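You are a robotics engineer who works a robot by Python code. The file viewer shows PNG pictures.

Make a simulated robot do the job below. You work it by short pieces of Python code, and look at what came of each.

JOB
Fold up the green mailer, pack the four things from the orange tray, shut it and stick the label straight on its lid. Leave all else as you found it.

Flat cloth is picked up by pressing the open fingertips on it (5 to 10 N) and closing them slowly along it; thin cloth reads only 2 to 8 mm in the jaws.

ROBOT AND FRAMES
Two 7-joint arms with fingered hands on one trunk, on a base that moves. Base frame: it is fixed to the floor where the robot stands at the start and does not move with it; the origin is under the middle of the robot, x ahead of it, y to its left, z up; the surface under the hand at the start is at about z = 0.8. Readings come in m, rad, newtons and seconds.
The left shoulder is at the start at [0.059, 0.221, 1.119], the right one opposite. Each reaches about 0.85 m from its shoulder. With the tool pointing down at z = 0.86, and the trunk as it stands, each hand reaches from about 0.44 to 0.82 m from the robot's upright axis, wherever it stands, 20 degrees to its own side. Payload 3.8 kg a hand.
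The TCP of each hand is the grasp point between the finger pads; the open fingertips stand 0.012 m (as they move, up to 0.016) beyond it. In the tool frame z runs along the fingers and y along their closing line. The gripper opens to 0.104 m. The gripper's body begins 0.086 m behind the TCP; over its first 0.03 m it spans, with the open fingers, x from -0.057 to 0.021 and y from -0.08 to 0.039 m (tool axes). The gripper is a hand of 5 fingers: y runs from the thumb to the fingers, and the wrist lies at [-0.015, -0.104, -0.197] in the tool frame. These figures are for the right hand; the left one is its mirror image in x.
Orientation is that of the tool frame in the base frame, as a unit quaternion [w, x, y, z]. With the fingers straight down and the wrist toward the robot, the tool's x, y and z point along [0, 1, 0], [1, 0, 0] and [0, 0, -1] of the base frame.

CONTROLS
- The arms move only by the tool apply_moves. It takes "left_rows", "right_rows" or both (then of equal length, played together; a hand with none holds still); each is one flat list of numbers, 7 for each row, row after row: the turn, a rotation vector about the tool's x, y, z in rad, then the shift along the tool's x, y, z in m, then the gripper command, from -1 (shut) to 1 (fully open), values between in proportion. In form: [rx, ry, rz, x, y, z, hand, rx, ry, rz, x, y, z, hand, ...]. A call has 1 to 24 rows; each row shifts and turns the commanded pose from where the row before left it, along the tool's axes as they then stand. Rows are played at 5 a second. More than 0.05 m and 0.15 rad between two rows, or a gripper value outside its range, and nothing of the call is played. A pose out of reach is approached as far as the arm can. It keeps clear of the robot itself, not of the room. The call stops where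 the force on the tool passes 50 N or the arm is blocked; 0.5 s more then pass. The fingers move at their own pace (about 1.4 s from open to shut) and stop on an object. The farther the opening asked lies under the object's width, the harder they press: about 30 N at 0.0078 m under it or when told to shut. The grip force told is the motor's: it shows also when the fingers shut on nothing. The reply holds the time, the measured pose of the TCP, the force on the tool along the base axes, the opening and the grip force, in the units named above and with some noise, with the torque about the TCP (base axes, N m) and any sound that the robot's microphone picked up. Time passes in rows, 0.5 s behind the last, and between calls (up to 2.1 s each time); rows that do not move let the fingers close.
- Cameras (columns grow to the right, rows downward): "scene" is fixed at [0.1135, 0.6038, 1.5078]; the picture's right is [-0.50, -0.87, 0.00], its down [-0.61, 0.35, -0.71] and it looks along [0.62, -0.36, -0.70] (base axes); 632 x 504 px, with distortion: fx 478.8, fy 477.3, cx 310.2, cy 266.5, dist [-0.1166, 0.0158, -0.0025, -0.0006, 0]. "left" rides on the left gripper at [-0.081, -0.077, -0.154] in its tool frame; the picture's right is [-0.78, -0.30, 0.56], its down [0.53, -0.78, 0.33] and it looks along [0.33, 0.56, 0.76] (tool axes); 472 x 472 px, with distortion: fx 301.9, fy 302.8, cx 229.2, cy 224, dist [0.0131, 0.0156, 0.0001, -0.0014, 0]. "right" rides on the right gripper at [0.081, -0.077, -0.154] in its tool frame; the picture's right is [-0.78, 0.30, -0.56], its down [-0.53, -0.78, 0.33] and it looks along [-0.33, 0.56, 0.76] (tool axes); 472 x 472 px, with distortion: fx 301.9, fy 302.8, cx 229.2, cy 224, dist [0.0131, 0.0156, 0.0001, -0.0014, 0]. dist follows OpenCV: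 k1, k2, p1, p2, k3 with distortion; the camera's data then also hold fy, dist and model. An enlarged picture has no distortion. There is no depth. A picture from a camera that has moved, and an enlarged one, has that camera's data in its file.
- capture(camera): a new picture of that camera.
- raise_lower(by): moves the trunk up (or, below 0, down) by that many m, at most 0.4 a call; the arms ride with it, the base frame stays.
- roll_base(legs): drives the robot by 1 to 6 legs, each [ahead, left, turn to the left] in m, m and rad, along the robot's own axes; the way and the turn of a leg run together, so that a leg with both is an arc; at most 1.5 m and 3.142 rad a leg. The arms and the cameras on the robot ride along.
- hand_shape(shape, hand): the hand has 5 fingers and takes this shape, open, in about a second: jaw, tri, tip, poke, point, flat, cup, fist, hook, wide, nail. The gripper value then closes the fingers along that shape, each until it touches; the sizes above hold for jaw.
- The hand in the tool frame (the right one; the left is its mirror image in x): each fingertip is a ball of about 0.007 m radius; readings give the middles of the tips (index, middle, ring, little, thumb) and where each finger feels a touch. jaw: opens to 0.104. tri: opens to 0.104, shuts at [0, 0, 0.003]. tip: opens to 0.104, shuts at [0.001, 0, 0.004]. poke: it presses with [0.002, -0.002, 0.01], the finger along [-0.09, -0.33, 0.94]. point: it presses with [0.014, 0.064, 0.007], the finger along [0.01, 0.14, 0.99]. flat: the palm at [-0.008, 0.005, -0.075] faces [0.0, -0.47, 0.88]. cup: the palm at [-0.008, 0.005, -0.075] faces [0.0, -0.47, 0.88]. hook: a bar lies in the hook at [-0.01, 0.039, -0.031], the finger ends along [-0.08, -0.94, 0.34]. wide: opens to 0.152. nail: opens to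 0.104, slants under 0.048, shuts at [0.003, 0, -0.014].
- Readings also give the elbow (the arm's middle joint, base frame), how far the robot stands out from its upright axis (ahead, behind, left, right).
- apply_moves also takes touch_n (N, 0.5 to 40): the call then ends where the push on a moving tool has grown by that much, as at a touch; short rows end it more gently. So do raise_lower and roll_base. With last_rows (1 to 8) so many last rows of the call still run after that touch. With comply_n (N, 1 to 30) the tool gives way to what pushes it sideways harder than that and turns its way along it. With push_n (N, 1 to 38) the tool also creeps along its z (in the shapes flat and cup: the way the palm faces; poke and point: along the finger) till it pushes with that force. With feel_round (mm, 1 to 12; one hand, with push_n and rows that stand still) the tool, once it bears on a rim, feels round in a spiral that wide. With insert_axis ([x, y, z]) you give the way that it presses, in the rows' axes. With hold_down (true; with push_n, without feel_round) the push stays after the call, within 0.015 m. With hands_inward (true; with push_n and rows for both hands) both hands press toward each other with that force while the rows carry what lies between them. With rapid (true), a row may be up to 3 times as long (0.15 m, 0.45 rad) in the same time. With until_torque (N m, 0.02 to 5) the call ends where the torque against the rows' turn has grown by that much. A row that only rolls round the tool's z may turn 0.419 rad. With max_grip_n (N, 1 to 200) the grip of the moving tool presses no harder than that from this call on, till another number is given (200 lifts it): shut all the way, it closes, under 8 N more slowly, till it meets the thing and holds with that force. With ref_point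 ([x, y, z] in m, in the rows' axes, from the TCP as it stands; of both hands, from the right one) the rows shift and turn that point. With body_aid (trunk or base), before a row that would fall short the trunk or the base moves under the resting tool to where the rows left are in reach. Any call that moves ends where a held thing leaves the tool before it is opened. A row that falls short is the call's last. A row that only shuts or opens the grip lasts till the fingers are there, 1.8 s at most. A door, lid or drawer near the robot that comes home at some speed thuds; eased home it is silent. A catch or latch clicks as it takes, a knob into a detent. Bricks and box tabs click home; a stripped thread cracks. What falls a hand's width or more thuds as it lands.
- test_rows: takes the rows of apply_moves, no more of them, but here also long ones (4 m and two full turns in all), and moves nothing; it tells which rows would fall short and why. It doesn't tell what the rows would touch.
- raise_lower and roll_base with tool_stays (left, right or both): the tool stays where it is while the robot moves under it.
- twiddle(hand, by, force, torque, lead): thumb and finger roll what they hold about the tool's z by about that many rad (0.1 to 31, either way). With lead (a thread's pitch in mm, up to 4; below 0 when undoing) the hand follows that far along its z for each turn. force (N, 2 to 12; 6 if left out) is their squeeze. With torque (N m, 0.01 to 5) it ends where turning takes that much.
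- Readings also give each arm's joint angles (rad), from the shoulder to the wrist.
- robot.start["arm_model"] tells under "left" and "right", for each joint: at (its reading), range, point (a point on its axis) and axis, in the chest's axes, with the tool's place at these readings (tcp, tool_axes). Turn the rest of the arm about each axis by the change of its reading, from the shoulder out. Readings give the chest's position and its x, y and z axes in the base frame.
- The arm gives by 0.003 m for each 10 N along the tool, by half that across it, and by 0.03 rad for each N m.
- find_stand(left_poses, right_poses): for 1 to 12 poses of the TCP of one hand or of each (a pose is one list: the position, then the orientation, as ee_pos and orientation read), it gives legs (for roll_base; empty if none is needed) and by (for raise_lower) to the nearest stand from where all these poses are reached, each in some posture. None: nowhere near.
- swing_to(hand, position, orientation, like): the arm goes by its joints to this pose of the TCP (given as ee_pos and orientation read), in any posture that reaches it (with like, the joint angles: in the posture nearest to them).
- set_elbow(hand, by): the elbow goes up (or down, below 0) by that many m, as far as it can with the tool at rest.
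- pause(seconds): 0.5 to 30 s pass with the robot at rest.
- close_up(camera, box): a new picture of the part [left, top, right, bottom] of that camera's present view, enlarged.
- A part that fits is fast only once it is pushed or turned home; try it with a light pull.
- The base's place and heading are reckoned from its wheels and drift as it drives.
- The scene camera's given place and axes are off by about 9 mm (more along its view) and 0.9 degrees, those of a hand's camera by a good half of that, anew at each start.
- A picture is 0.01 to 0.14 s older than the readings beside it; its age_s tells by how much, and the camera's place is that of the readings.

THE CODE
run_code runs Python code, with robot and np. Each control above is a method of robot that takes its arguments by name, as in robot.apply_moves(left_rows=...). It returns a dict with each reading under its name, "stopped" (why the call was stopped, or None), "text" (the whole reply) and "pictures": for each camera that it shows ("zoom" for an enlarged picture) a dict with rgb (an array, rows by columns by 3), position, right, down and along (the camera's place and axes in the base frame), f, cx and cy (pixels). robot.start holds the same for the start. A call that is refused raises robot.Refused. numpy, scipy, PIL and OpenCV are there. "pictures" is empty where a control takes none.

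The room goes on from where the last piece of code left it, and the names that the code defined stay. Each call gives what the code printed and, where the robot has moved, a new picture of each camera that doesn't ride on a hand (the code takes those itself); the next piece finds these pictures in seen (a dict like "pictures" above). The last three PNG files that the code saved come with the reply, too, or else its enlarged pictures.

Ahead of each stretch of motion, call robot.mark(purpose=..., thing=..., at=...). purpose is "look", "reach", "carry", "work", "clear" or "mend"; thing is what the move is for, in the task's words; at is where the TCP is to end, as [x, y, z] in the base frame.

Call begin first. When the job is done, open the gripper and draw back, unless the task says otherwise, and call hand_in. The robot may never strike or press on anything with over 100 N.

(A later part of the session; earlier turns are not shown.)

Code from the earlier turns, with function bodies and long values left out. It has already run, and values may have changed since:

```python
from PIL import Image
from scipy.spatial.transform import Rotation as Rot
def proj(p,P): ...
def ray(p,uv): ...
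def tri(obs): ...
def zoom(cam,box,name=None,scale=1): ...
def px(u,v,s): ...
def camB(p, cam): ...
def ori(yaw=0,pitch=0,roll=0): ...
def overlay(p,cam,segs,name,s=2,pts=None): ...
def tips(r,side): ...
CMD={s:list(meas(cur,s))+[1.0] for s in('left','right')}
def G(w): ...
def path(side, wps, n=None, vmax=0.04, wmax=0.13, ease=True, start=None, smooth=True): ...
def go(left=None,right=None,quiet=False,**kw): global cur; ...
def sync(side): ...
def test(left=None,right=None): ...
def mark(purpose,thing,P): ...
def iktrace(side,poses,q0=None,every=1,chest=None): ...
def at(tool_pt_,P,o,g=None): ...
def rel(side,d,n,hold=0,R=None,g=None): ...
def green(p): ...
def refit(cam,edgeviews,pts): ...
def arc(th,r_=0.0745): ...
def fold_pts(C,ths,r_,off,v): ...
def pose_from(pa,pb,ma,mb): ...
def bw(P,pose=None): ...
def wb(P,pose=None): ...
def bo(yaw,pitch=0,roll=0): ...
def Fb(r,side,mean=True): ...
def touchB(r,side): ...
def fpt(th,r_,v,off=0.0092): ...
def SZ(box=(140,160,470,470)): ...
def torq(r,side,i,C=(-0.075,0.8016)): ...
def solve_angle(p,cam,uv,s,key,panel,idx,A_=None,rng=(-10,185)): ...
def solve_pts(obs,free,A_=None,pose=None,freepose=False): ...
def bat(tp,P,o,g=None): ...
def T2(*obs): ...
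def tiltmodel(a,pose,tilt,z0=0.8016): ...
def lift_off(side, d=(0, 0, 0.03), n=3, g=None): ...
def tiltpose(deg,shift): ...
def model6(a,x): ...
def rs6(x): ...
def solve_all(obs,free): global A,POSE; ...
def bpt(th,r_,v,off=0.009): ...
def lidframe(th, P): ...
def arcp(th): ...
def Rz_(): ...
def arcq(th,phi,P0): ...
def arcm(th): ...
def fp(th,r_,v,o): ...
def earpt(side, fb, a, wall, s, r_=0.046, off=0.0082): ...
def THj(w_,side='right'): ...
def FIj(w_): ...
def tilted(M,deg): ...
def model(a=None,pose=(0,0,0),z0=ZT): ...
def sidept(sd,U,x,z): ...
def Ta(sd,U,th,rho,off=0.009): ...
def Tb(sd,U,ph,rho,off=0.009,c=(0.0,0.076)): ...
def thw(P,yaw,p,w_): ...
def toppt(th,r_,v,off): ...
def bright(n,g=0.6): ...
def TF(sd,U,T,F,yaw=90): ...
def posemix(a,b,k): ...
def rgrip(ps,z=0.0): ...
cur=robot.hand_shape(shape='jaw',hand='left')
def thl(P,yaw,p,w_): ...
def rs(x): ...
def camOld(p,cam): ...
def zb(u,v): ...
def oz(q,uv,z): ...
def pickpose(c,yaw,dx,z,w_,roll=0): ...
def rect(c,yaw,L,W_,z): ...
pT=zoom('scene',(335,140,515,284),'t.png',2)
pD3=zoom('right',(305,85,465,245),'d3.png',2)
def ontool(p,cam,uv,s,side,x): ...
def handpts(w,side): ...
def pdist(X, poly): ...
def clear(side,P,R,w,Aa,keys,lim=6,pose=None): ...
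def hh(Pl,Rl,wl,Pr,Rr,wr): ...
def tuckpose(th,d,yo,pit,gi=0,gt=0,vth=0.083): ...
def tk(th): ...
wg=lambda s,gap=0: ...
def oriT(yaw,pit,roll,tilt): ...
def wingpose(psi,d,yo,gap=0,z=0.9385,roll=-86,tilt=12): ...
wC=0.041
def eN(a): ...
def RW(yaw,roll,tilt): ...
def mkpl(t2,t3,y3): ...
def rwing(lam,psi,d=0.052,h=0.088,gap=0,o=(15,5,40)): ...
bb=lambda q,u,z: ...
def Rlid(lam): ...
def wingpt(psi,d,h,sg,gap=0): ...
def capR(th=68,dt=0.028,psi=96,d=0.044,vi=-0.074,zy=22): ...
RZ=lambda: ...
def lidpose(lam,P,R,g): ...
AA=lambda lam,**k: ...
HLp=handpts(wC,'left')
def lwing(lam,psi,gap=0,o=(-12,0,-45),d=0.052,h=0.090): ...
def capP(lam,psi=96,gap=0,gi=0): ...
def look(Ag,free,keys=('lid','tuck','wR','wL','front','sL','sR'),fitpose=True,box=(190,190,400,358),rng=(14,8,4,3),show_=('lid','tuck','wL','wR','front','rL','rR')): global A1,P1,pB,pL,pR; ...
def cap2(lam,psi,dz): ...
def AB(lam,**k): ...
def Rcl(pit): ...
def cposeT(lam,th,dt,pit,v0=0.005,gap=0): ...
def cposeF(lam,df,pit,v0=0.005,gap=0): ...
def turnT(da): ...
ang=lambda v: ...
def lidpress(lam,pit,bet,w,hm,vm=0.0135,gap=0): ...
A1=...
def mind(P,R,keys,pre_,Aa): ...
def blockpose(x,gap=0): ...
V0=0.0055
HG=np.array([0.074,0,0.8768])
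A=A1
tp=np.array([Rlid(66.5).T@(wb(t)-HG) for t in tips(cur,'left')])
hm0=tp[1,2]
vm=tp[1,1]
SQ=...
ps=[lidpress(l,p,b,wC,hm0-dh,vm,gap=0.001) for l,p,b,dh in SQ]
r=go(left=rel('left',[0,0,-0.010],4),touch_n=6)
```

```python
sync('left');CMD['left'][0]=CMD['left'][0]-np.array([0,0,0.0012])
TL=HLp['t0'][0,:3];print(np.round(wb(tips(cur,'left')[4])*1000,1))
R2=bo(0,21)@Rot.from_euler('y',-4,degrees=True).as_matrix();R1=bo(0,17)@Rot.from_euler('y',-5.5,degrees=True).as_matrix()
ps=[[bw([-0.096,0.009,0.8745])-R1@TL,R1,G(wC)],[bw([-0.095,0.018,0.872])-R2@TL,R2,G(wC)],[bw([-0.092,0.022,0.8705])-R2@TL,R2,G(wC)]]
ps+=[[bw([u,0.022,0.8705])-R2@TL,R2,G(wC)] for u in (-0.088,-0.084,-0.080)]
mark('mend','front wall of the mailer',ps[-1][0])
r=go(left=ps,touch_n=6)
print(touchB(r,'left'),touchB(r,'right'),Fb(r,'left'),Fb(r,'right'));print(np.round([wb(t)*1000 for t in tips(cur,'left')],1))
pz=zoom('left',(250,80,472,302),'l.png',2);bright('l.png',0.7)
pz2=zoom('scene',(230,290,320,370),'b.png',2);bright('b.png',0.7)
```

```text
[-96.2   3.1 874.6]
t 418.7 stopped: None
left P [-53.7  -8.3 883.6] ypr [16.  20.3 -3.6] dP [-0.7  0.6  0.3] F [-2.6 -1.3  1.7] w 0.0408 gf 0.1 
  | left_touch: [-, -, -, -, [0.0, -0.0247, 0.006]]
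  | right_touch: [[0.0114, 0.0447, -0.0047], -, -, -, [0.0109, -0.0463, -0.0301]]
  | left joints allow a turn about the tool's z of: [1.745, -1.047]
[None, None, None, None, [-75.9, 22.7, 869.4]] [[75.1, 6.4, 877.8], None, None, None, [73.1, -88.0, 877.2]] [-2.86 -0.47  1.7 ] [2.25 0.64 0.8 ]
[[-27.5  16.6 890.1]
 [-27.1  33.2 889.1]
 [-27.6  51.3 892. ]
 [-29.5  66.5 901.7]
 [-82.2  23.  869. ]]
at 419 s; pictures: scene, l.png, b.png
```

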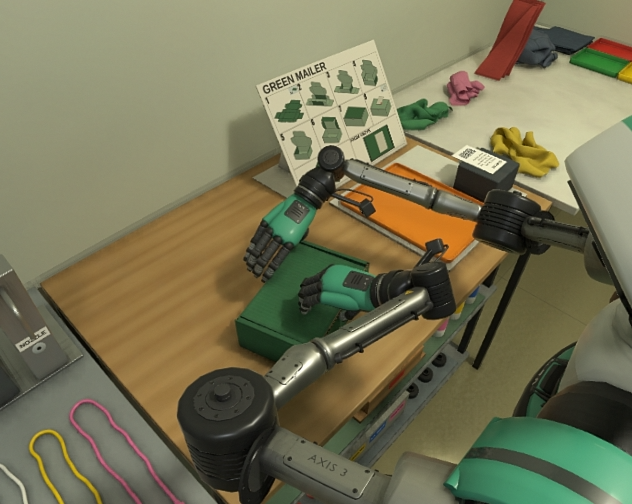

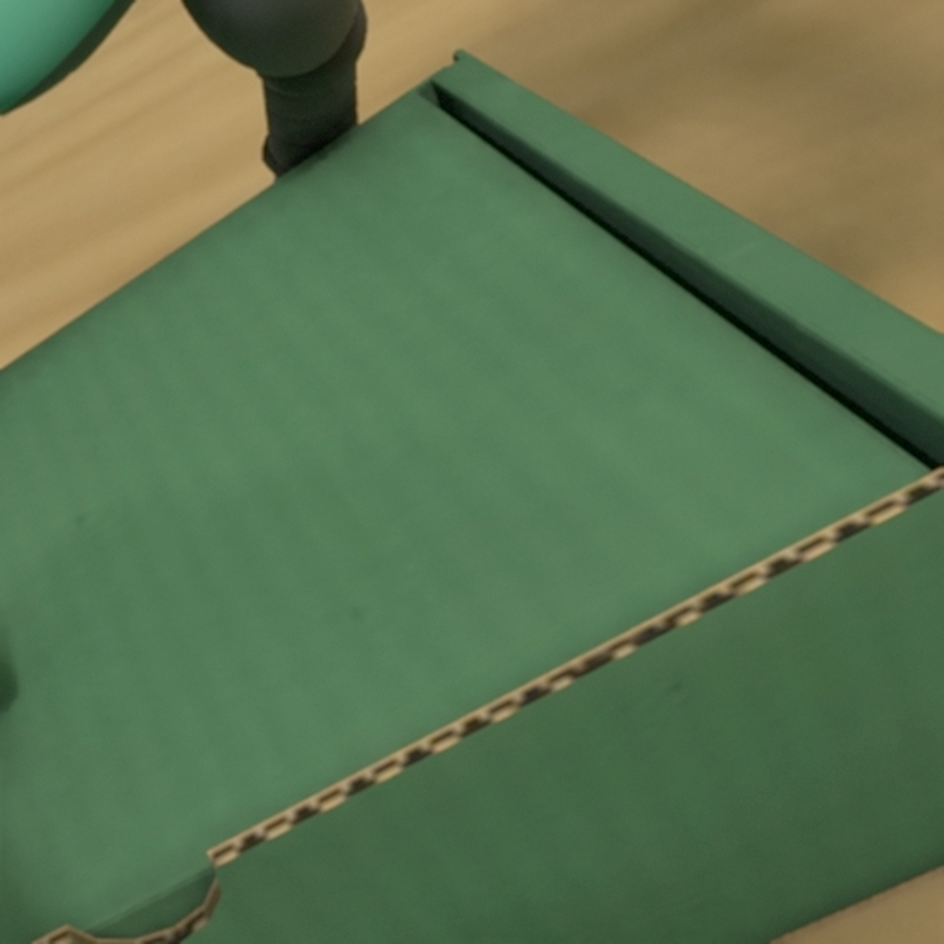

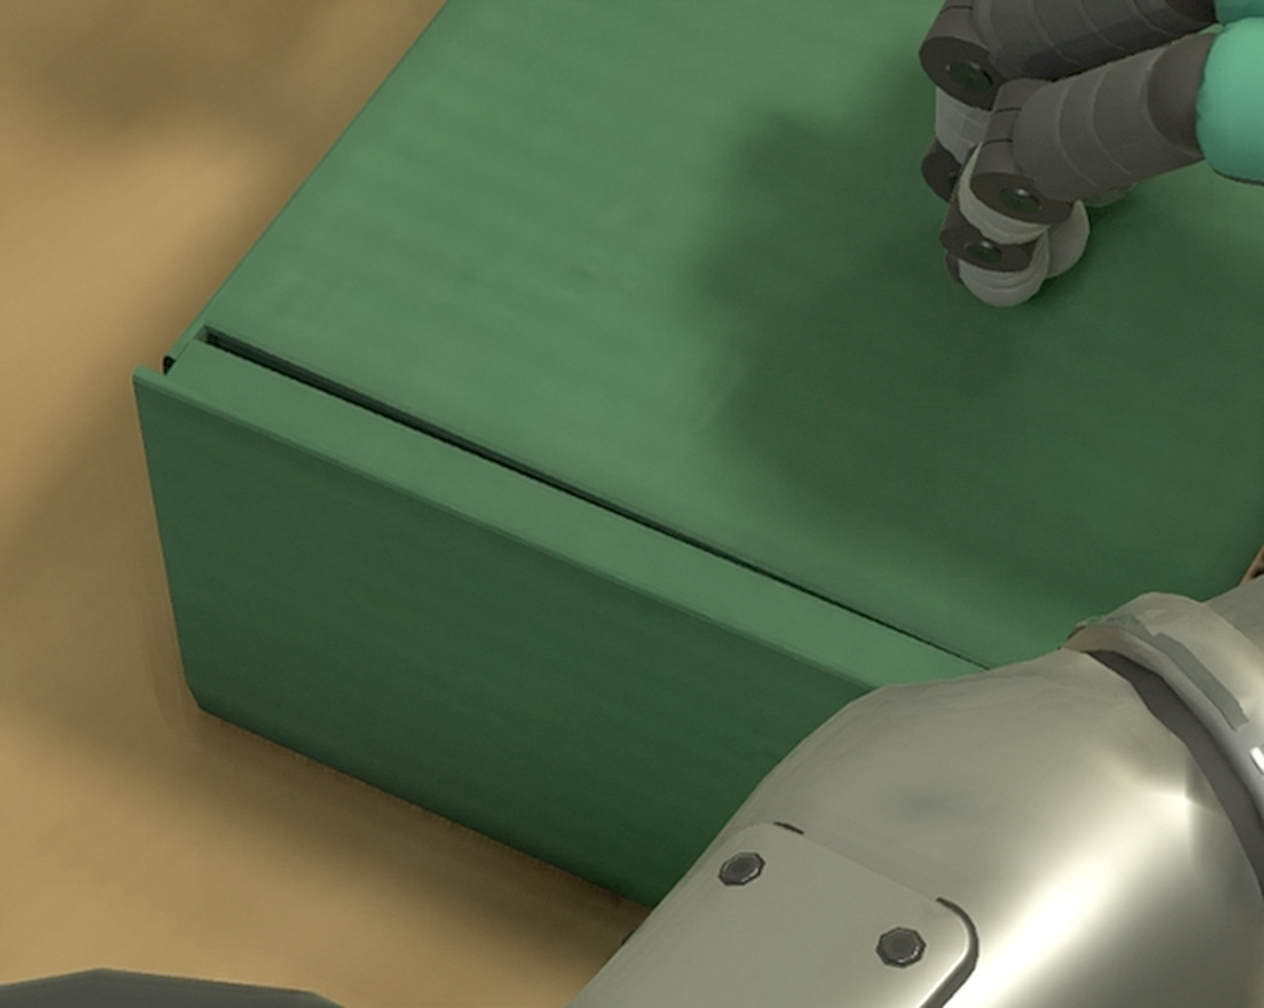

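```python
qS=camB(pT,'S');q3=camB(pD3,'R')
LB=[]
for n,a,b in [('A',(806,121),(222,420)),('B',(914,43),(258,60)),('C',(1200,156),(718,499)),('D',(1097,242),(760,875)),('bar far',(992,55),(368,121))]:
    X,e=tri([(qS,px(*a,2)),(q3,px(*b,2))]);print(n,np.round(X*1000,1),np.abs(e).max());LB.append(X)
for z in (0.880,0.882): print(z,[oz(qS,px(*u,2),z) for u in [(806,121),(914,43),(1200,156),(1097,242)]],[oz(q3,px(*u,2),z) for u in [(222,420),(258,60),(718,499),(760,875)]])
pD4=zoom('scene',(445,135,525,199),'d.png',2)
```

```text
A [  55.4 -583.9  881.7] 1.1
B [  55.9 -659.8  881.9] 1.3
C [ -58.8 -659.3  883.3] 1.1
D [ -59.6 -583.3  883.2] 0.9
bar far [  30.7 -672.5  881.6] 0.8
0.88 [array([  56.9, -587.2,  880. ]), array([  57. , -662.3,  880. ]), array([ -57.3, -664. ,  880. ]), array([ -57.7, -588.9,  880. ])] [array([  53.8, -586.1,  880. ]), array([  53.5, -665.5,  880. ]), array([ -66.8, -668.4,  880. ]), array([ -65.9, -588. ,  880. ])]
0.882 [array([  55.4, -584. ,  882. ]), array([  55.6, -659. ,  882. ]), array([ -58.4, -660.7,  882. ]), array([ -58.8, -585.7,  882. ])] [array([  56. , -582.8,  882. ]), array([  55.7, -660.7,  882. ]), array([ -62.4, -663.6,  882. ]), array([ -61.5, -584.7,  882. ])]
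at 419 s; pictures: d.png
```

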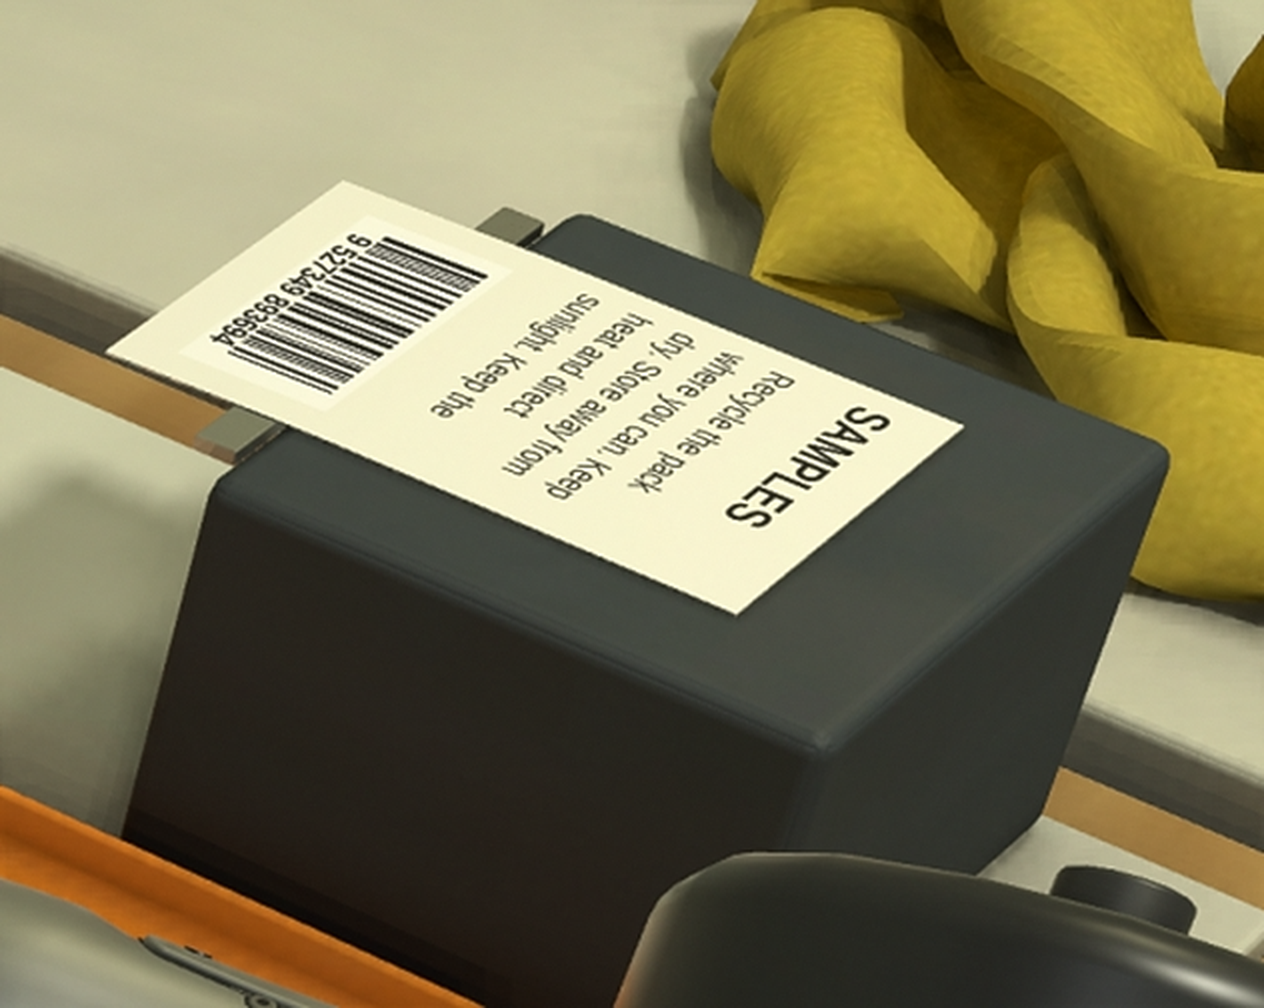

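```python
q4=camB(pD4,'S');print('bar',[oz(q4,px(*u,2),0.881) for u in [(196,438),(236,455),(505,207),(543,223)]],'body',[oz(q4,px(*u,2),0.878) for u in [(211,490),(820,757),(1168,455)]])
POSE=(0.0072,-0.013,17.6)
wLb=0.020;PIT=58;MID=np.array([0,-0.0005,0.0035])
def labpose(P,yaw=-90,pit=PIT,w=wLb,roll=0): return list(at(MID,P,(yaw,pit,roll),G(w)))
PIN=np.array([0.044,-0.597,0.8825])
preL=labpose(PIN+[0.002,0.036,0.001])
sync('right');sync('left')
Pc,Rc=CMD['right'][:2]
pr=[CMD['right']]+path('right',[(Pc+RZ()@[0.005,0,0.022],None,None),([0.10,-0.045,0.925],ori(100,16,-19),None),([0.055,-0.21,0.955],ori(48,18,-5),G(0.05)),([0.03,-0.39,0.955],ori(-22,28,0),G(0.03)),([0.044,-0.51,0.915],ori(-74,49,0),G(wLb)),preL],vmax=0.045,wmax=0.135)
Pc,Rc=CMD['left'][:2]
WAIT=[bw([0.015,0.135,0.92]),bo(-80,0,0),G(wC)]
pl=path('left',[(Pc+RZ()@[-0.007,0,0.004],None,None),(Pc+RZ()@[-0.006,0.008,0.028],bo(-4,16,-3),None),(bw([-0.015,0.09,0.925]),bo(-45,4,-3),None),WAIT],vmax=0.02,wmax=0.11)
print(len(pr),len(pl));iktrace('right',pr+[labpose(PIN)],every=3);iktrace('left',pl,every=4)
Ac=dict(A,lid=91.7,back=90,front=89,tuck=88,wL=88,wR=88)
print([clear('right',b_[0],b_[1],0.069,Ac,['lid','back','sR'],3)[:1] for b_ in pr[:8]],min(hh(a_[0],a_[1],wC,b_[0],b_[1],0.069)[0] for a_,b_ in zip(pl,pr)))
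test(pl,pr+[labpose(PIN)])
```

```text
bar [array([  30.9, -572.5,  881. ]), array([  23.5, -572.6,  881. ]), array([  31.4, -672.2,  881. ]), array([  24.1, -672. ,  881. ])] body [array([  23. , -565.2,  878. ]), array([ -85.2, -564.5,  878. ]), array([ -84.6, -682.5,  878. ])]
31 17
0 [ 0.103 -0.02   0.866] [106.  16. -22.] e0.000 [ 1.24  0.29 -0.79  0.91  1.73 -1.34 -1.71] elb [-0.21 -0.28  1.  ] wr [ 0.1  -0.18  1.02] d0.583
3 [ 0.096 -0.06   0.93 ] [ 95.  17. -18.] e0.000 [ 1.25  0.47 -0.77  1.18  1.73 -1.3  -1.38] elb [-0.22 -0.33  1.01] wr [ 0.08 -0.22  1.09] d0.548
6 [ 0.075 -0.13   0.948] [ 74.  19. -12.] e0.000 [ 1.08  0.73 -0.64  1.54  1.64 -1.15 -0.94] elb [-0.28 -0.4   1.  ] wr [ 0.01 -0.28  1.1 ] d0.487
9 [ 0.058 -0.197  0.955] [52. 18. -6.] e0.000 [ 0.93  0.96 -0.55  1.76  1.51 -1.01 -0.5 ] elb [-0.33 -0.45  1.01] wr [-0.04 -0.32  1.11] d0.441
12 [ 0.046 -0.258  0.955] [30. 21. -5.] e0.000 [ 0.74  1.21 -0.47  1.97  1.24 -0.79  0.  ] elb [-0.39 -0.49  1.04] wr [-0.1  -0.35  1.1 ] d0.394
15 [ 0.036 -0.316  0.955] [ 8. 24. -4.] e0.000 [ 0.51  1.41 -0.35  2.11  0.77 -0.73  0.7 ] elb [-0.43 -0.51  1.08] wr [-0.14 -0.35  1.09] d0.358
18 [ 0.031 -0.37   0.955] [-14.  27.  -1.] e0.000 [ 0.4   1.45 -0.29  2.17  0.43 -0.97  1.19] elb [-0.43 -0.51  1.08] wr [-0.15 -0.34  1.08] d0.344
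21 [ 0.032 -0.42   0.952] [-35.  33.  -2.] e0.000 [ 0.49  1.26 -0.38  2.13  0.11 -1.33  1.32] elb [-0.41 -0.49  1.03] wr [-0.14 -0.32  1.06] d0.355
24 [ 0.039 -0.466  0.935] [-55.  42.  -2.] e0.000 [ 0.44  0.72 -0.21  1.93 -0.5  -1.49  1.12] elb [-0.38 -0.41  0.91] wr [-0.09 -0.3   1.01] d0.403
27 [ 0.044 -0.515  0.913] [-76.  50.  -0.] e0.000 [ 0.55  0.19  0.08  1.56 -1.24 -1.29  1.15] elb [-0.34 -0.28  0.86] wr [-0.02 -0.31  0.96] d0.483
30 [ 0.046 -0.558  0.886] [-90.  58.  -0.] e0.000 [ 0.74  0.16  0.14  1.11 -1.57 -1.37  1.47] elb [-0.29 -0.27  0.89] wr [ 0.03 -0.34  0.9 ] d0.559
31 [ 0.044 -0.594  0.885] [-90.  58.   0.] e0.000 [ 0.76  0.22  0.17  1.05 -1.55 -1.31  1.49] elb [-0.29 -0.29  0.9 ] wr [ 0.03 -0.37  0.9 ] d0.566
0 [-0.06  -0.01   0.887] [16. 20. -4.] e0.000 [ 1.88  0.27 -1.93  2.09  0.65 -1.75  2.19] elb [-0.19  0.27  1.15] wr [-0.23 -0.03  1.03] d0.364
4 [-0.057  0.017  0.919] [ 1. 12. -2.] e0.000 [ 1.81  0.6  -1.72  2.22  0.68 -1.51  1.73] elb [-0.22  0.36  1.13] wr [-0.2   0.04  1.09] d0.330
8 [-0.038  0.058  0.925] [-21.   6.  -2.] e0.000 [ 1.57  0.88 -1.42  2.17  0.9  -1.17  1.02] elb [-0.27  0.43  1.09] wr [-0.14  0.12  1.11] d0.343
12 [-0.026  0.094  0.924] [-44.   2.  -1.] e0.000 [ 1.46  0.97 -1.26  2.02  1.3  -1.04  0.29] elb [-0.29  0.45  1.08] wr [-0.09  0.19  1.12] d0.381
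16 [-0.019  0.12   0.92 ] [-62.  -0.   0.] e0.000 [ 1.39  0.95 -1.16  1.86  1.57 -1.12 -0.26] elb [-0.29  0.44  1.06] wr [-0.05  0.22  1.12] d0.419
[[(-5.2, 'i0.3', 'back')], [], [], [], [], [], [], []] 0.075
every row is in reach
left fingertips at the last pose, as now bent (base frame): [[0.57, 0.431, 0.916], [0.582, 0.443, 0.916], [0.594, 0.455, 0.92], [0.606, 0.464, 0.932], [0.533, 0.476, 0.917]]
right fingertips at the last pose, as now bent (base frame): [[0.832, -0.233, 0.916], [0.816, -0.239, 0.916], [0.799, -0.242, 0.918], [0.783, -0.235, 0.925], [0.814, -0.193, 0.846]]
at 419 s; pictures: scene
```

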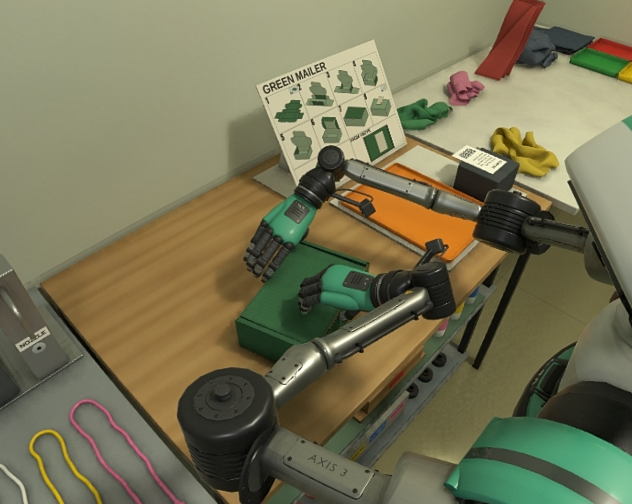

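```python
import inspect
iktrace('right',pr,every=2)
iktrace('left',pl,every=4)
test(pl,pr)
```

```text
0 [ 0.103 -0.02   0.866] [106.  16. -22.] e0.000 [ 1.24  0.29 -0.79  0.91  1.73 -1.34 -1.71] elb [-0.21 -0.28  1.  ] wr [ 0.1  -0.18  1.02] d0.583
2 [ 0.103 -0.033  0.916] [102.  16. -20.] e0.000 [ 1.29  0.36 -0.79  1.02  1.74 -1.35 -1.54] elb [-0.21 -0.3   1.01] wr [ 0.1  -0.19  1.07] d0.570
4 [ 0.089 -0.083  0.938] [ 88.  18. -16.] e0.000 [ 1.19  0.56 -0.73  1.32  1.71 -1.25 -1.23] elb [-0.24 -0.36  1.  ] wr [ 0.05 -0.24  1.09] d0.527
6 [ 0.075 -0.13   0.948] [ 74.  19. -12.] e0.000 [ 1.08  0.73 -0.64  1.54  1.64 -1.15 -0.94] elb [-0.28 -0.4   1.  ] wr [ 0.01 -0.28  1.1 ] d0.487
8 [ 0.063 -0.175  0.954] [59. 19. -8.] e0.000 [ 0.98  0.89 -0.57  1.7   1.55 -1.05 -0.65] elb [-0.31 -0.44  1.  ] wr [-0.03 -0.31  1.11] d0.454
10 [ 0.054 -0.218  0.955] [45. 18. -5.] e0.000 [ 0.88  1.04 -0.53  1.83  1.45 -0.95 -0.35] elb [-0.35 -0.46  1.01] wr [-0.06 -0.33  1.11] d0.427
12 [ 0.046 -0.258  0.955] [30. 21. -5.] e0.000 [ 0.74  1.21 -0.47  1.97  1.24 -0.79  0.  ] elb [-0.39 -0.49  1.04] wr [-0.1  -0.35  1.1 ] d0.394
14 [ 0.039 -0.297  0.955] [16. 23. -4.] e0.000 [ 0.58  1.36 -0.4   2.07  0.94 -0.71  0.46] elb [-0.42 -0.5   1.06] wr [-0.13 -0.35  1.1 ] d0.368
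16 [ 0.034 -0.334  0.955] [ 1. 25. -3.] e0.000 [ 0.45  1.45 -0.32  2.14  0.63 -0.78  0.91] elb [-0.43 -0.51  1.08] wr [-0.15 -0.35  1.09] d0.350
18 [ 0.031 -0.37   0.955] [-14.  27.  -1.] e0.000 [ 0.4   1.45 -0.29  2.17  0.43 -0.97  1.19] elb [-0.43 -0.51  1.08] wr [-0.15 -0.34  1.08] d0.344
20 [ 0.03  -0.404  0.954] [-28.  30.  -1.] e0.000 [ 0.45  1.33 -0.33  2.15  0.24 -1.21  1.3 ] elb [-0.42 -0.5   1.05] wr [-0.14 -0.33  1.07] d0.348
22 [ 0.034 -0.435  0.947] [-42.  36.  -2.] e0.000 [ 0.52  1.16 -0.41  2.08 -0.03 -1.43  1.33] elb [-0.4  -0.48  1.01] wr [-0.12 -0.31  1.05] d0.366
24 [ 0.039 -0.466  0.935] [-55.  42.  -2.] e0.000 [ 0.44  0.72 -0.21  1.93 -0.5  -1.49  1.12] elb [-0.38 -0.41  0.91] wr [-0.09 -0.3   1.01] d0.403
26 [ 0.043 -0.498  0.921] [-69.  47.  -1.] e0.000 [ 0.49  0.24  0.04  1.7  -1.07 -1.29  1.04] elb [-0.35 -0.29  0.86] wr [-0.05 -0.3   0.98] d0.454
28 [ 0.045 -0.534  0.902] [-82.  54.  -0.] e0.000 [ 0.62  0.17  0.1   1.38 -1.4  -1.31  1.28] elb [-0.32 -0.27  0.87] wr [ 0.   -0.32  0.93] d0.516
30 [ 0.046 -0.558  0.886] [-90.  58.  -0.] e0.000 [ 0.74  0.16  0.14  1.11 -1.57 -1.37  1.47] elb [-0.29 -0.27  0.89] wr [ 0.03 -0.34  0.9 ] d0.559
0 [-0.06  -0.01   0.887] [16. 20. -4.] e0.000 [ 1.88  0.27 -1.93  2.09  0.65 -1.75  2.19] elb [-0.19  0.27  1.15] wr [-0.23 -0.03  1.03] d0.364
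4 [-0.057  0.017  0.919] [ 1. 12. -2.] e0.000 [ 1.81  0.6  -1.72  2.22  0.68 -1.51  1.73] elb [-0.22  0.36  1.13] wr [-0.2   0.04  1.09] d0.330
8 [-0.038  0.058  0.925] [-21.   6.  -2.] e0.000 [ 1.57  0.88 -1.42  2.17  0.9  -1.17  1.02] elb [-0.27  0.43  1.09] wr [-0.14  0.12  1.11] d0.343
12 [-0.026  0.094  0.924] [-44.   2.  -1.] e0.000 [ 1.46  0.97 -1.26  2.02  1.3  -1.04  0.29] elb [-0.29  0.45  1.08] wr [-0.09  0.19  1.12] d0.381
16 [-0.019  0.12   0.92 ] [-62.  -0.   0.] e0.000 [ 1.39  0.95 -1.16  1.86  1.57 -1.12 -0.26] elb [-0.29  0.44  1.06] wr [-0.05  0.22  1.12] d0.419
every row is in reach
left fingertips at the last pose, as now bent (base frame): [[0.57, 0.431, 0.915], [0.582, 0.443, 0.916], [0.594, 0.455, 0.92], [0.606, 0.464, 0.932], [0.533, 0.476, 0.916]]
right fingertips at the last pose, as now bent (base frame): [[0.824, -0.198, 0.917], [0.808, -0.204, 0.917], [0.791, -0.207, 0.919], [0.774, -0.2, 0.926], [0.805, -0.158, 0.847]]
at 419 s; pictures: scene
```

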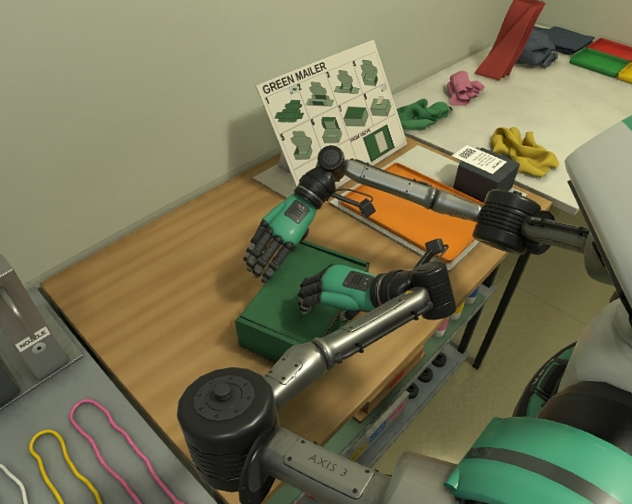

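```python
mark('reach','label',labpose(PIN)[0])
r=go(pl,pr)
print(r['right_elbow'] if 'right_elbow' in r else [k for k in r])
pR=robot.capture(camera='right')['pictures']['right']
Image.fromarray(pR['rgb']).resize((944,944),Image.LANCZOS).save('r.png')
pL=robot.capture(camera='left')['pictures']['left']
Image.fromarray(pL['rgb']).resize((944,944),Image.LANCZOS).save('l.png')
pz=zoom('scene',[420,120,540,216],'z.png',1.5)
print(np.round(tips(r,'right')*1000,1))
```

```text
t 426.2 stopped: None
left P [-16.9 120.1 919.9] ypr [-62.3   0.3   0.1] dP [ 2.4 -0.2 -0.1] F [-0.7  0.1 -0.4] w 0.0391 gf 0.1 
right P [  45.4 -559.2  884.3] ypr [-90.2  57.9  -0.2] dP [-0.6 -0.9 -1.5] F [ 0.  -0.2 -0.5] w 0.02 gf 0.0 
  | left joints allow a turn about the tool's z of: [2.618, -3.142]
  | right joints allow a turn about the tool's z of: [0.698, -3.665]
[0.4357, -0.1062, 0.9503]
[[  51.3 -571.7  896.6]
 [  33.9 -571.8  896.2]
 [  18.3 -567.8  899.7]
 [   2.5 -559.1  908.4]
 [  45.4 -552.4  867.9]]
at 426 s; pictures: scene, r.png, l.png, z.png
```

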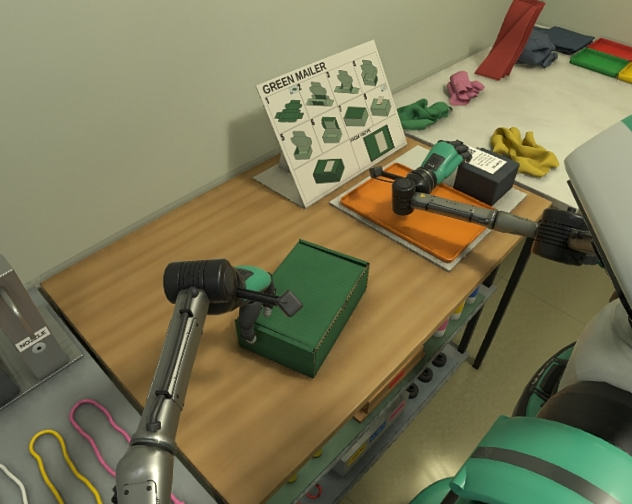

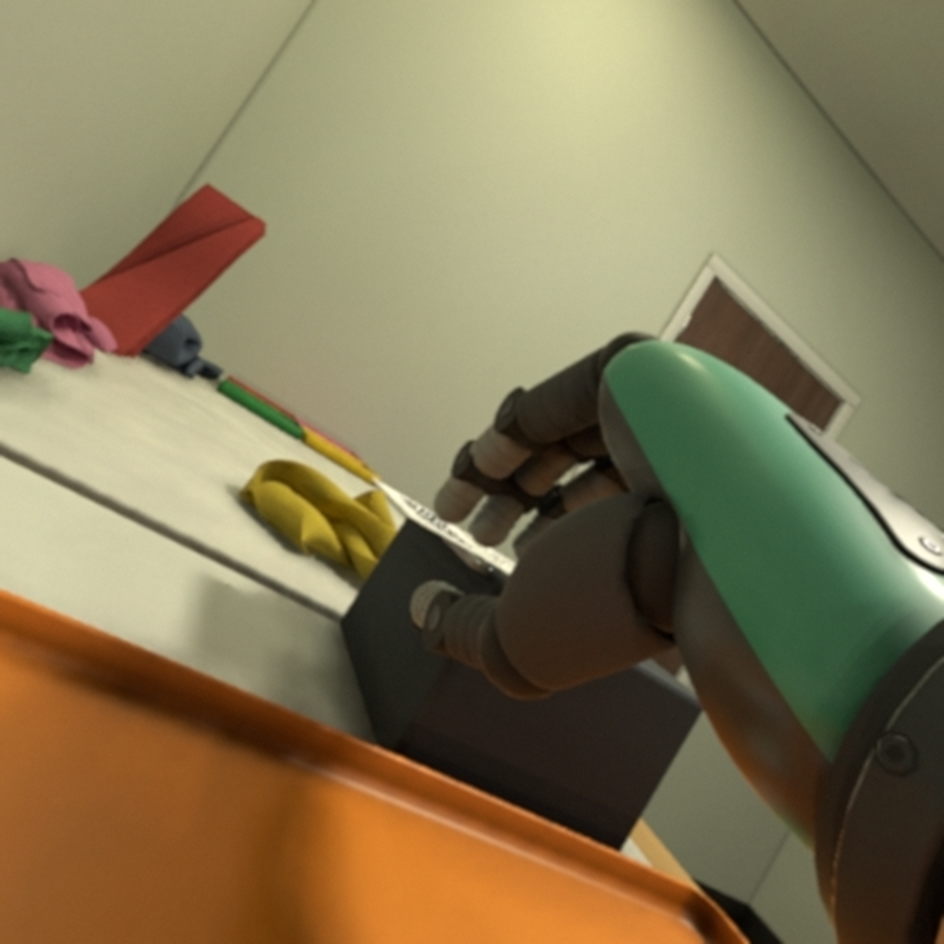

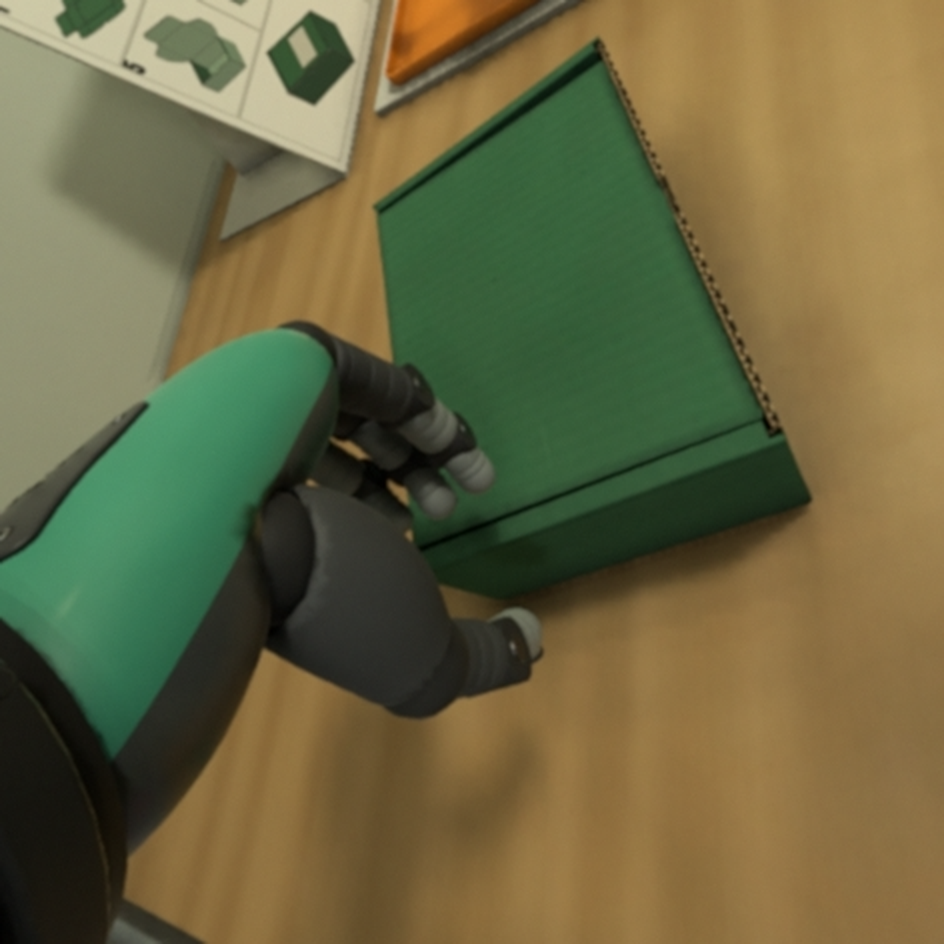

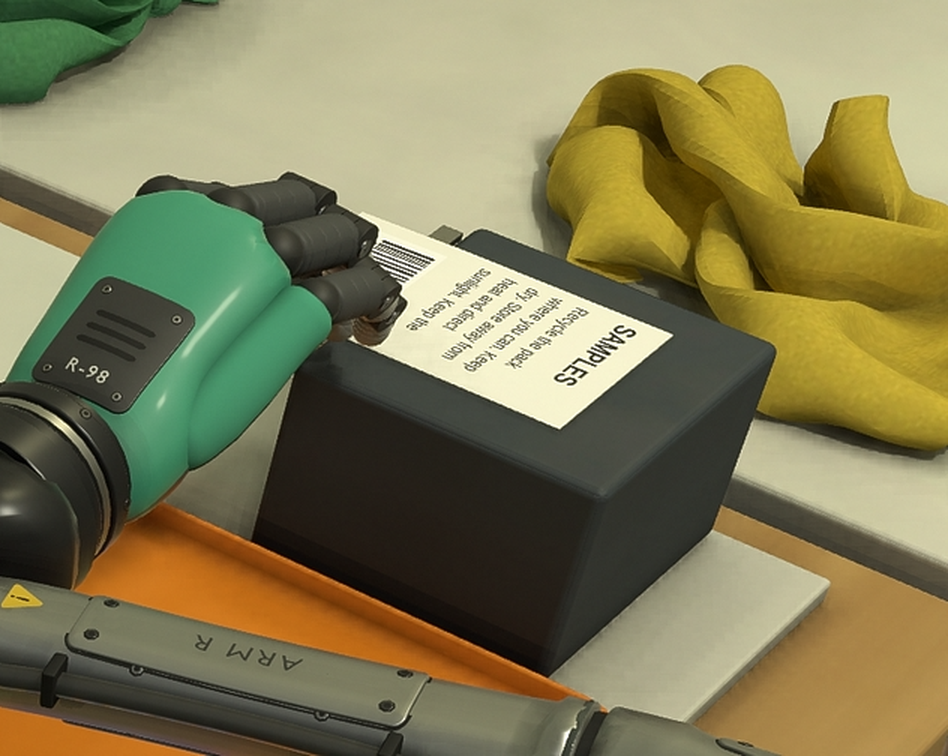

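```python
pzR=zoom('right',[165,205,285,325],None)
print(pzR['rgb'].shape)
qR=camB(pzR,'R')
LAB=np.array([[0.0556,-0.584,0.8825],[0.0556,-0.660,0.8825],[-0.059,-0.660,0.8825],[-0.059,-0.584,0.8825],[0.0556,-0.584,0.8825]])
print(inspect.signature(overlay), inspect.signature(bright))
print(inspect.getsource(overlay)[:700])
im=np.clip((pzR['rgb']/255.)**0.6*255,0,255).astype(np.uint8)
Image.fromarray(im).resize((im.shape[1]*2,im.shape[0]*2),Image.LANCZOS).save('rz.png')
print((proj(qR,LAB)+.5)*2-.5)
print((proj(qR,tips(r,'right'))+.5)*2-.5)
qS=camB(pz,'S')
print((proj(qS,LAB)+.5)*1.5-.5)
```

```text
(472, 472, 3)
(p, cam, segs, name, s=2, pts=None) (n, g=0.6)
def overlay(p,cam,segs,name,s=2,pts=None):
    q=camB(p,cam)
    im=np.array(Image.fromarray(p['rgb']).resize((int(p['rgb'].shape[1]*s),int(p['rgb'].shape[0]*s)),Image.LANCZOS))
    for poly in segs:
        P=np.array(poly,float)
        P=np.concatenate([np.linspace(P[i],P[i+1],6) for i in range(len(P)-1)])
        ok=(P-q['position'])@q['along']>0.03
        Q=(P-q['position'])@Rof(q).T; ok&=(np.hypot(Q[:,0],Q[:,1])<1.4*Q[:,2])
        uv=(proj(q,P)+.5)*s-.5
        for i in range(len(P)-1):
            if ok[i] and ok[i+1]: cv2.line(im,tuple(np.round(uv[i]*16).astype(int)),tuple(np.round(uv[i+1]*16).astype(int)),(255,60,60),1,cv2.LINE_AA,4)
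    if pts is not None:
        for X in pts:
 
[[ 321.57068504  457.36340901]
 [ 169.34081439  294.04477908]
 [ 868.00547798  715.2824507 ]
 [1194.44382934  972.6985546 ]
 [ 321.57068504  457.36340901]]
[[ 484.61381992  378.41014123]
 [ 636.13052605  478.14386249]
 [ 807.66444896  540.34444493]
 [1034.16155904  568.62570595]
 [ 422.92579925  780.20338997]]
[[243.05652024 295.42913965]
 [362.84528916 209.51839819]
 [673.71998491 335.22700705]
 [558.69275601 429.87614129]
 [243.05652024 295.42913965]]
at 426 s; pictures: rz.png
```

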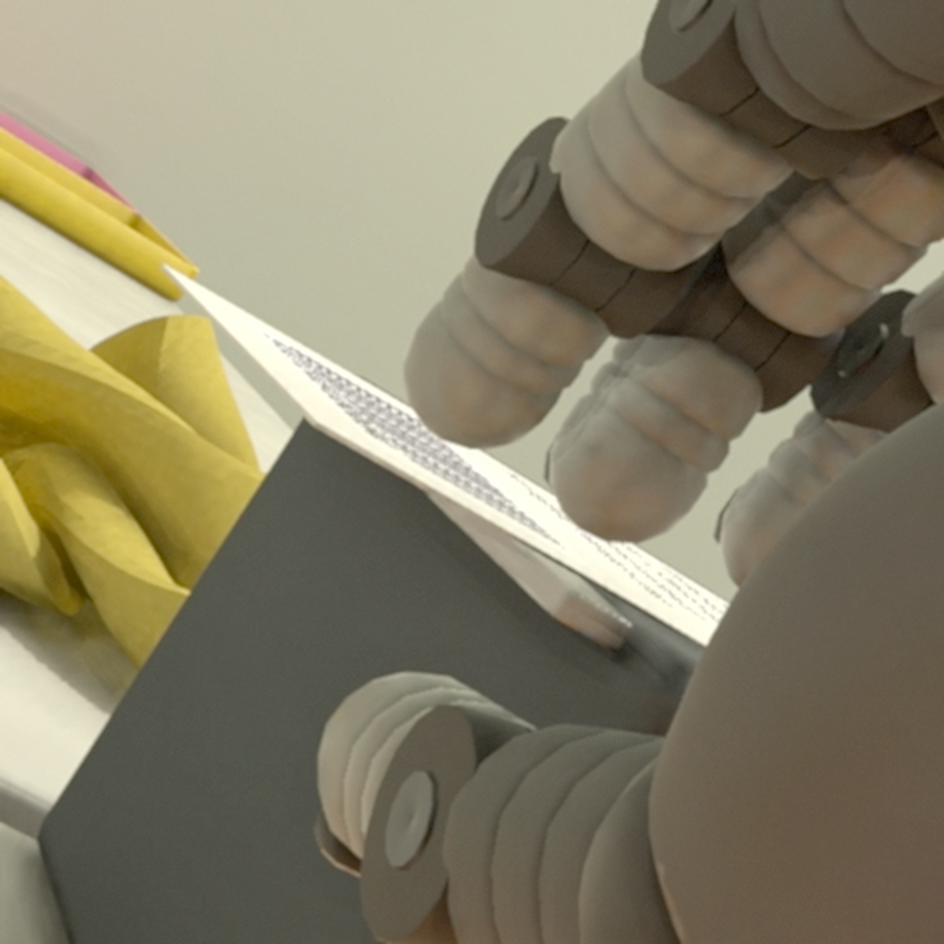

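```python
def TW(*obs):
    X,e=tri([(camB(p,c),px(*uv,s)) for p,c,s,uv in obs]);return np.round(X*1000,1),np.round(np.abs(e).max(),1)
print('far corner',TW((pz,'S',1.5,(362,211)),(pzR,'R',2,(164,264))))
for z in (0.8825,0.884,0.885):
    print(z,'S',oz(qS,px(362,211,1.5),z),oz(qS,px(672,335,1.5),z),oz(qS,px(560,429,1.5),z))
# near corner in the right camera, on plane v=-0.584
def onv(q,uv,v):
    d=ray(q,uv)[0];o=np.array(q['position']);return np.round((o+d*(v-o[1])/d[1])*1000,1)
print('near corner',onv(qR,px(312,424,2),-0.584))
print('bar end',onv(qR,px(575,592,2),-0.572),onv(qR,px(633,622,2),-0.572),onv(qR,px(556,617,2),-0.572),onv(qR,px(618,648,2),-0.572))
print('index',onv(qR,px(483,372,2),-0.5717),'middle',onv(qR,px(628,468,2),-0.5718))
print(np.round(tips(r,'right')*1000,1))
print(PIT,wLb)
# where the tips will be when shut
P,R,g=labpose(PIN)
for t in [[0.006,0.007,0.004],[-0.011,0.007,0.004],[-0.027,0.008,0],[-0.042,0.01,-0.012],[0,-0.008,0.003]]: print(np.round((P+R@np.array(t))*1000,1))
```

```text
far corner (array([  56.8, -660.1,  883.6]), np.float64(8.4))
0.8825 S [  55.3 -658.9  882.5] [ -58.5 -659.7  882.5] [ -59.1 -584.7  882.5]
0.884 S [  54.2 -656.4  884. ] [ -59.4 -657.2  884. ] [ -59.9 -582.4  884. ]
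0.885 S [  53.5 -654.7  885. ] [ -59.9 -655.5  885. ] [ -60.4 -580.8  885. ]
near corner [  58.1 -584.   884.6]
bar end [  33.  -572.   884.8] [  26.5 -572.   885.2] [  33.3 -572.   882.1] [  26.4 -572.   882.5]
index [  51.8 -571.7  897. ] middle [  35.2 -571.8  896.6]
[[  51.3 -571.7  896.6]
 [  33.9 -571.8  896.2]
 [  18.3 -567.8  899.7]
 [   2.5 -559.1  908.4]
 [  45.4 -552.4  867.9]]
58 0.02
[  50.  -601.4  888.6]
[  33.  -601.4  888.6]
[  17.  -598.5  891.6]
[   2.  -589.4  899.6]
[  44.  -592.6  876.4]
at 426 s; pictures: none, as the robot has not moved
```

```python
PIN=np.array([0.0460,-0.5965,0.8848])
tg=labpose(PIN)
mark('reach','label',tg[0])
ps=path('right',[tuple(tg)],n=6)
r=go(right=ps,touch_n=3)
print(np.round(tips(r,'right')*1000,1), r.get('right_touch'))
pzR=zoom('right',[165,205,285,325],None)
im=np.clip((pzR['rgb']/255.)**0.6*255,0,255).astype(np.uint8)
Image.fromarray(im).resize((im.shape[1]*2,im.shape[0]*2),Image.LANCZOS).save('rz.png')
pz=zoom('scene',[420,120,540,216],'z.png',1.5)
```

```text
t 428.1 stopped: None
right P [  45.7 -595.2  884.3] ypr [-90.1  57.9  -0.1] dP [-0.3 -1.5 -2.8] F [-0.6  0.4  0. ] w 0.02 gf 0.0 
  | right joints allow a turn about the tool's z of: [0.524, -3.491]
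[[  51.7 -607.7  896.6]
 [  34.3 -607.9  896.2]
 [  18.6 -603.9  899.7]
 [   2.9 -595.2  908.3]
 [  45.8 -588.4  867.9]] None
at 428 s; pictures: scene, rz.png, z.png
```

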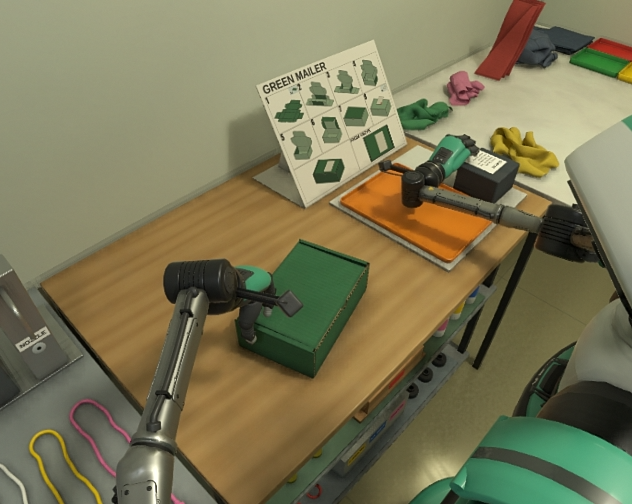

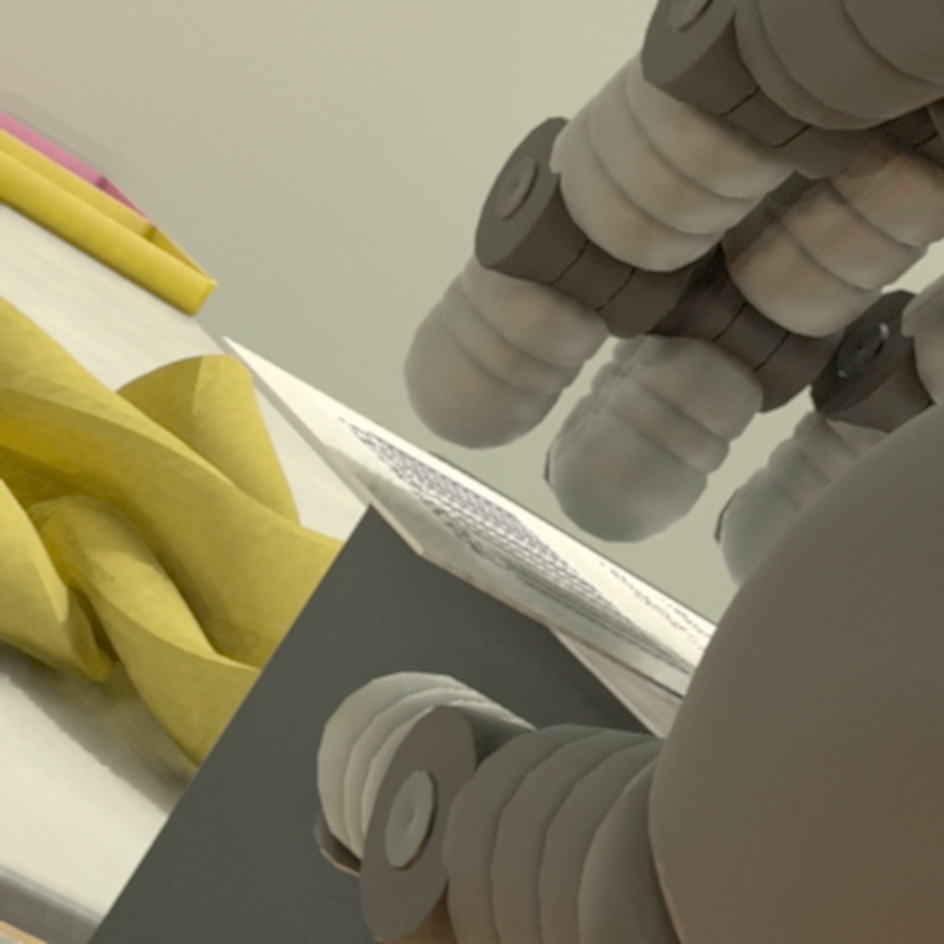

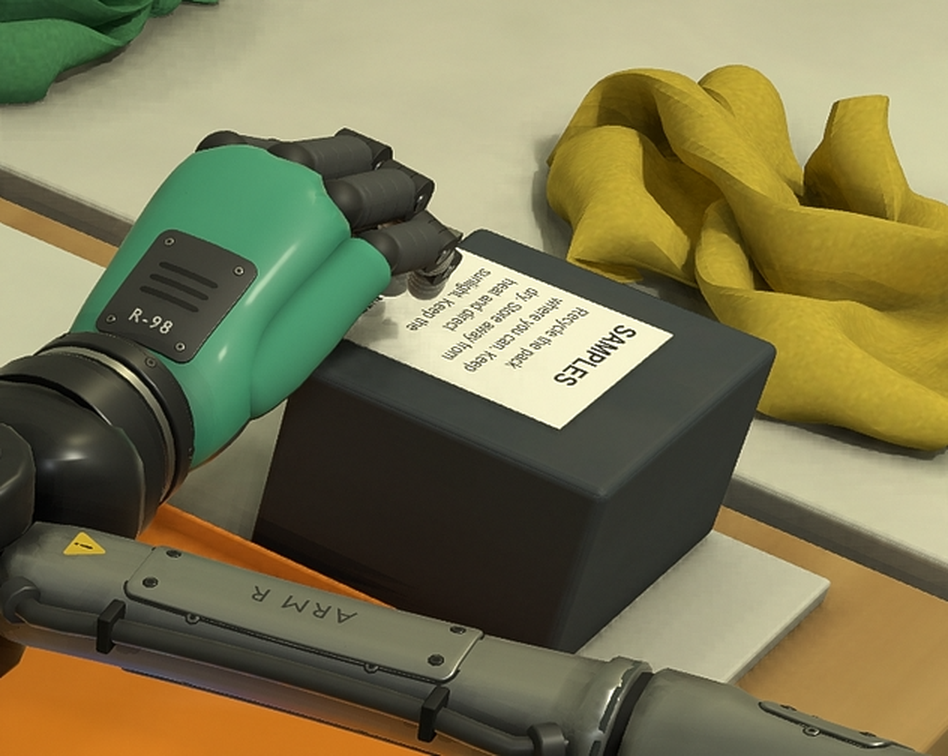

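```python
qR2=camB(pzR,'R')
print('near corner',np.round(tri([(qR,px(312,424,2)),(qR2,px(420,553,2))])[0]*1000,1), 'far',np.round(tri([(qR,px(164,264,2)),(qR2,px(223,337,2))])[0]*1000,1))
print(onv(qR2,px(420,553,2),-0.584))
P0,R0,g0=CMD['right']
ps=[[P0+np.array([0,0,0.0012]),R0,G(0.014)],[P0+np.array([0,0,0.0024]),R0,G(0.008)],[P0+np.array([0,0,0.0024]),R0,-1.0],[P0+np.array([0,0,0.0024]),R0,-1.0],[P0+np.array([0,0,0.0024]),R0,-1.0]]
r=go(right=ps,max_grip_n=8)
print(np.round(tips(r,'right')*1000,1), r.get('right_touch'))
pzR=zoom('right',[165,205,285,325],None)
im=np.clip((pzR['rgb']/255.)**0.6*255,0,255).astype(np.uint8)
Image.fromarray(im).resize((im.shape[1]*2,im.shape[0]*2),Image.LANCZOS).save('rz.png')
pz=zoom('scene',[420,120,540,216],'z.png',1.5)
```

```text
near corner [  64.9 -565.1  885.7] far [  67.  -626.4  886.7]
[  57.1 -584.   882.9]
t 429.9 stopped: None
right P [  46.1 -595.5  888. ] ypr [-90.   58.   -0.2] dP [ 0.1 -1.7 -1.5] F [ 0.7 -1.6  2. ] w 0.0011 gf 7.8 
  | left_mean force: [-0.11, 0.12, -0.09]
  | right_mean force: [0.35, -0.86, 1.64]
  | right_touch: [[0.0061, 0.0014, 0.0061], [-0.0119, 0.001, 0.0046], [-0.0254, 0.0008, 0.0011], -, [-0.0001, 0.0005, -0.0001]]
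  | right joints allow a turn about the tool's z of: [0.524, -3.491]
[[  51.8 -602.2  890. ]
 [  35.6 -602.   891.6]
 [  18.  -599.1  892.8]
 [   2.8 -586.8  897.9]
 [  45.5 -593.7  882.2]] [[0.0061, 0.0014, 0.0061], [-0.0119, 0.001, 0.0046], [-0.0254, 0.0008, 0.0011], None, [-0.0001, 0.0005, -0.0001]]
at 430 s; pictures: scene, rz.png, z.png
```

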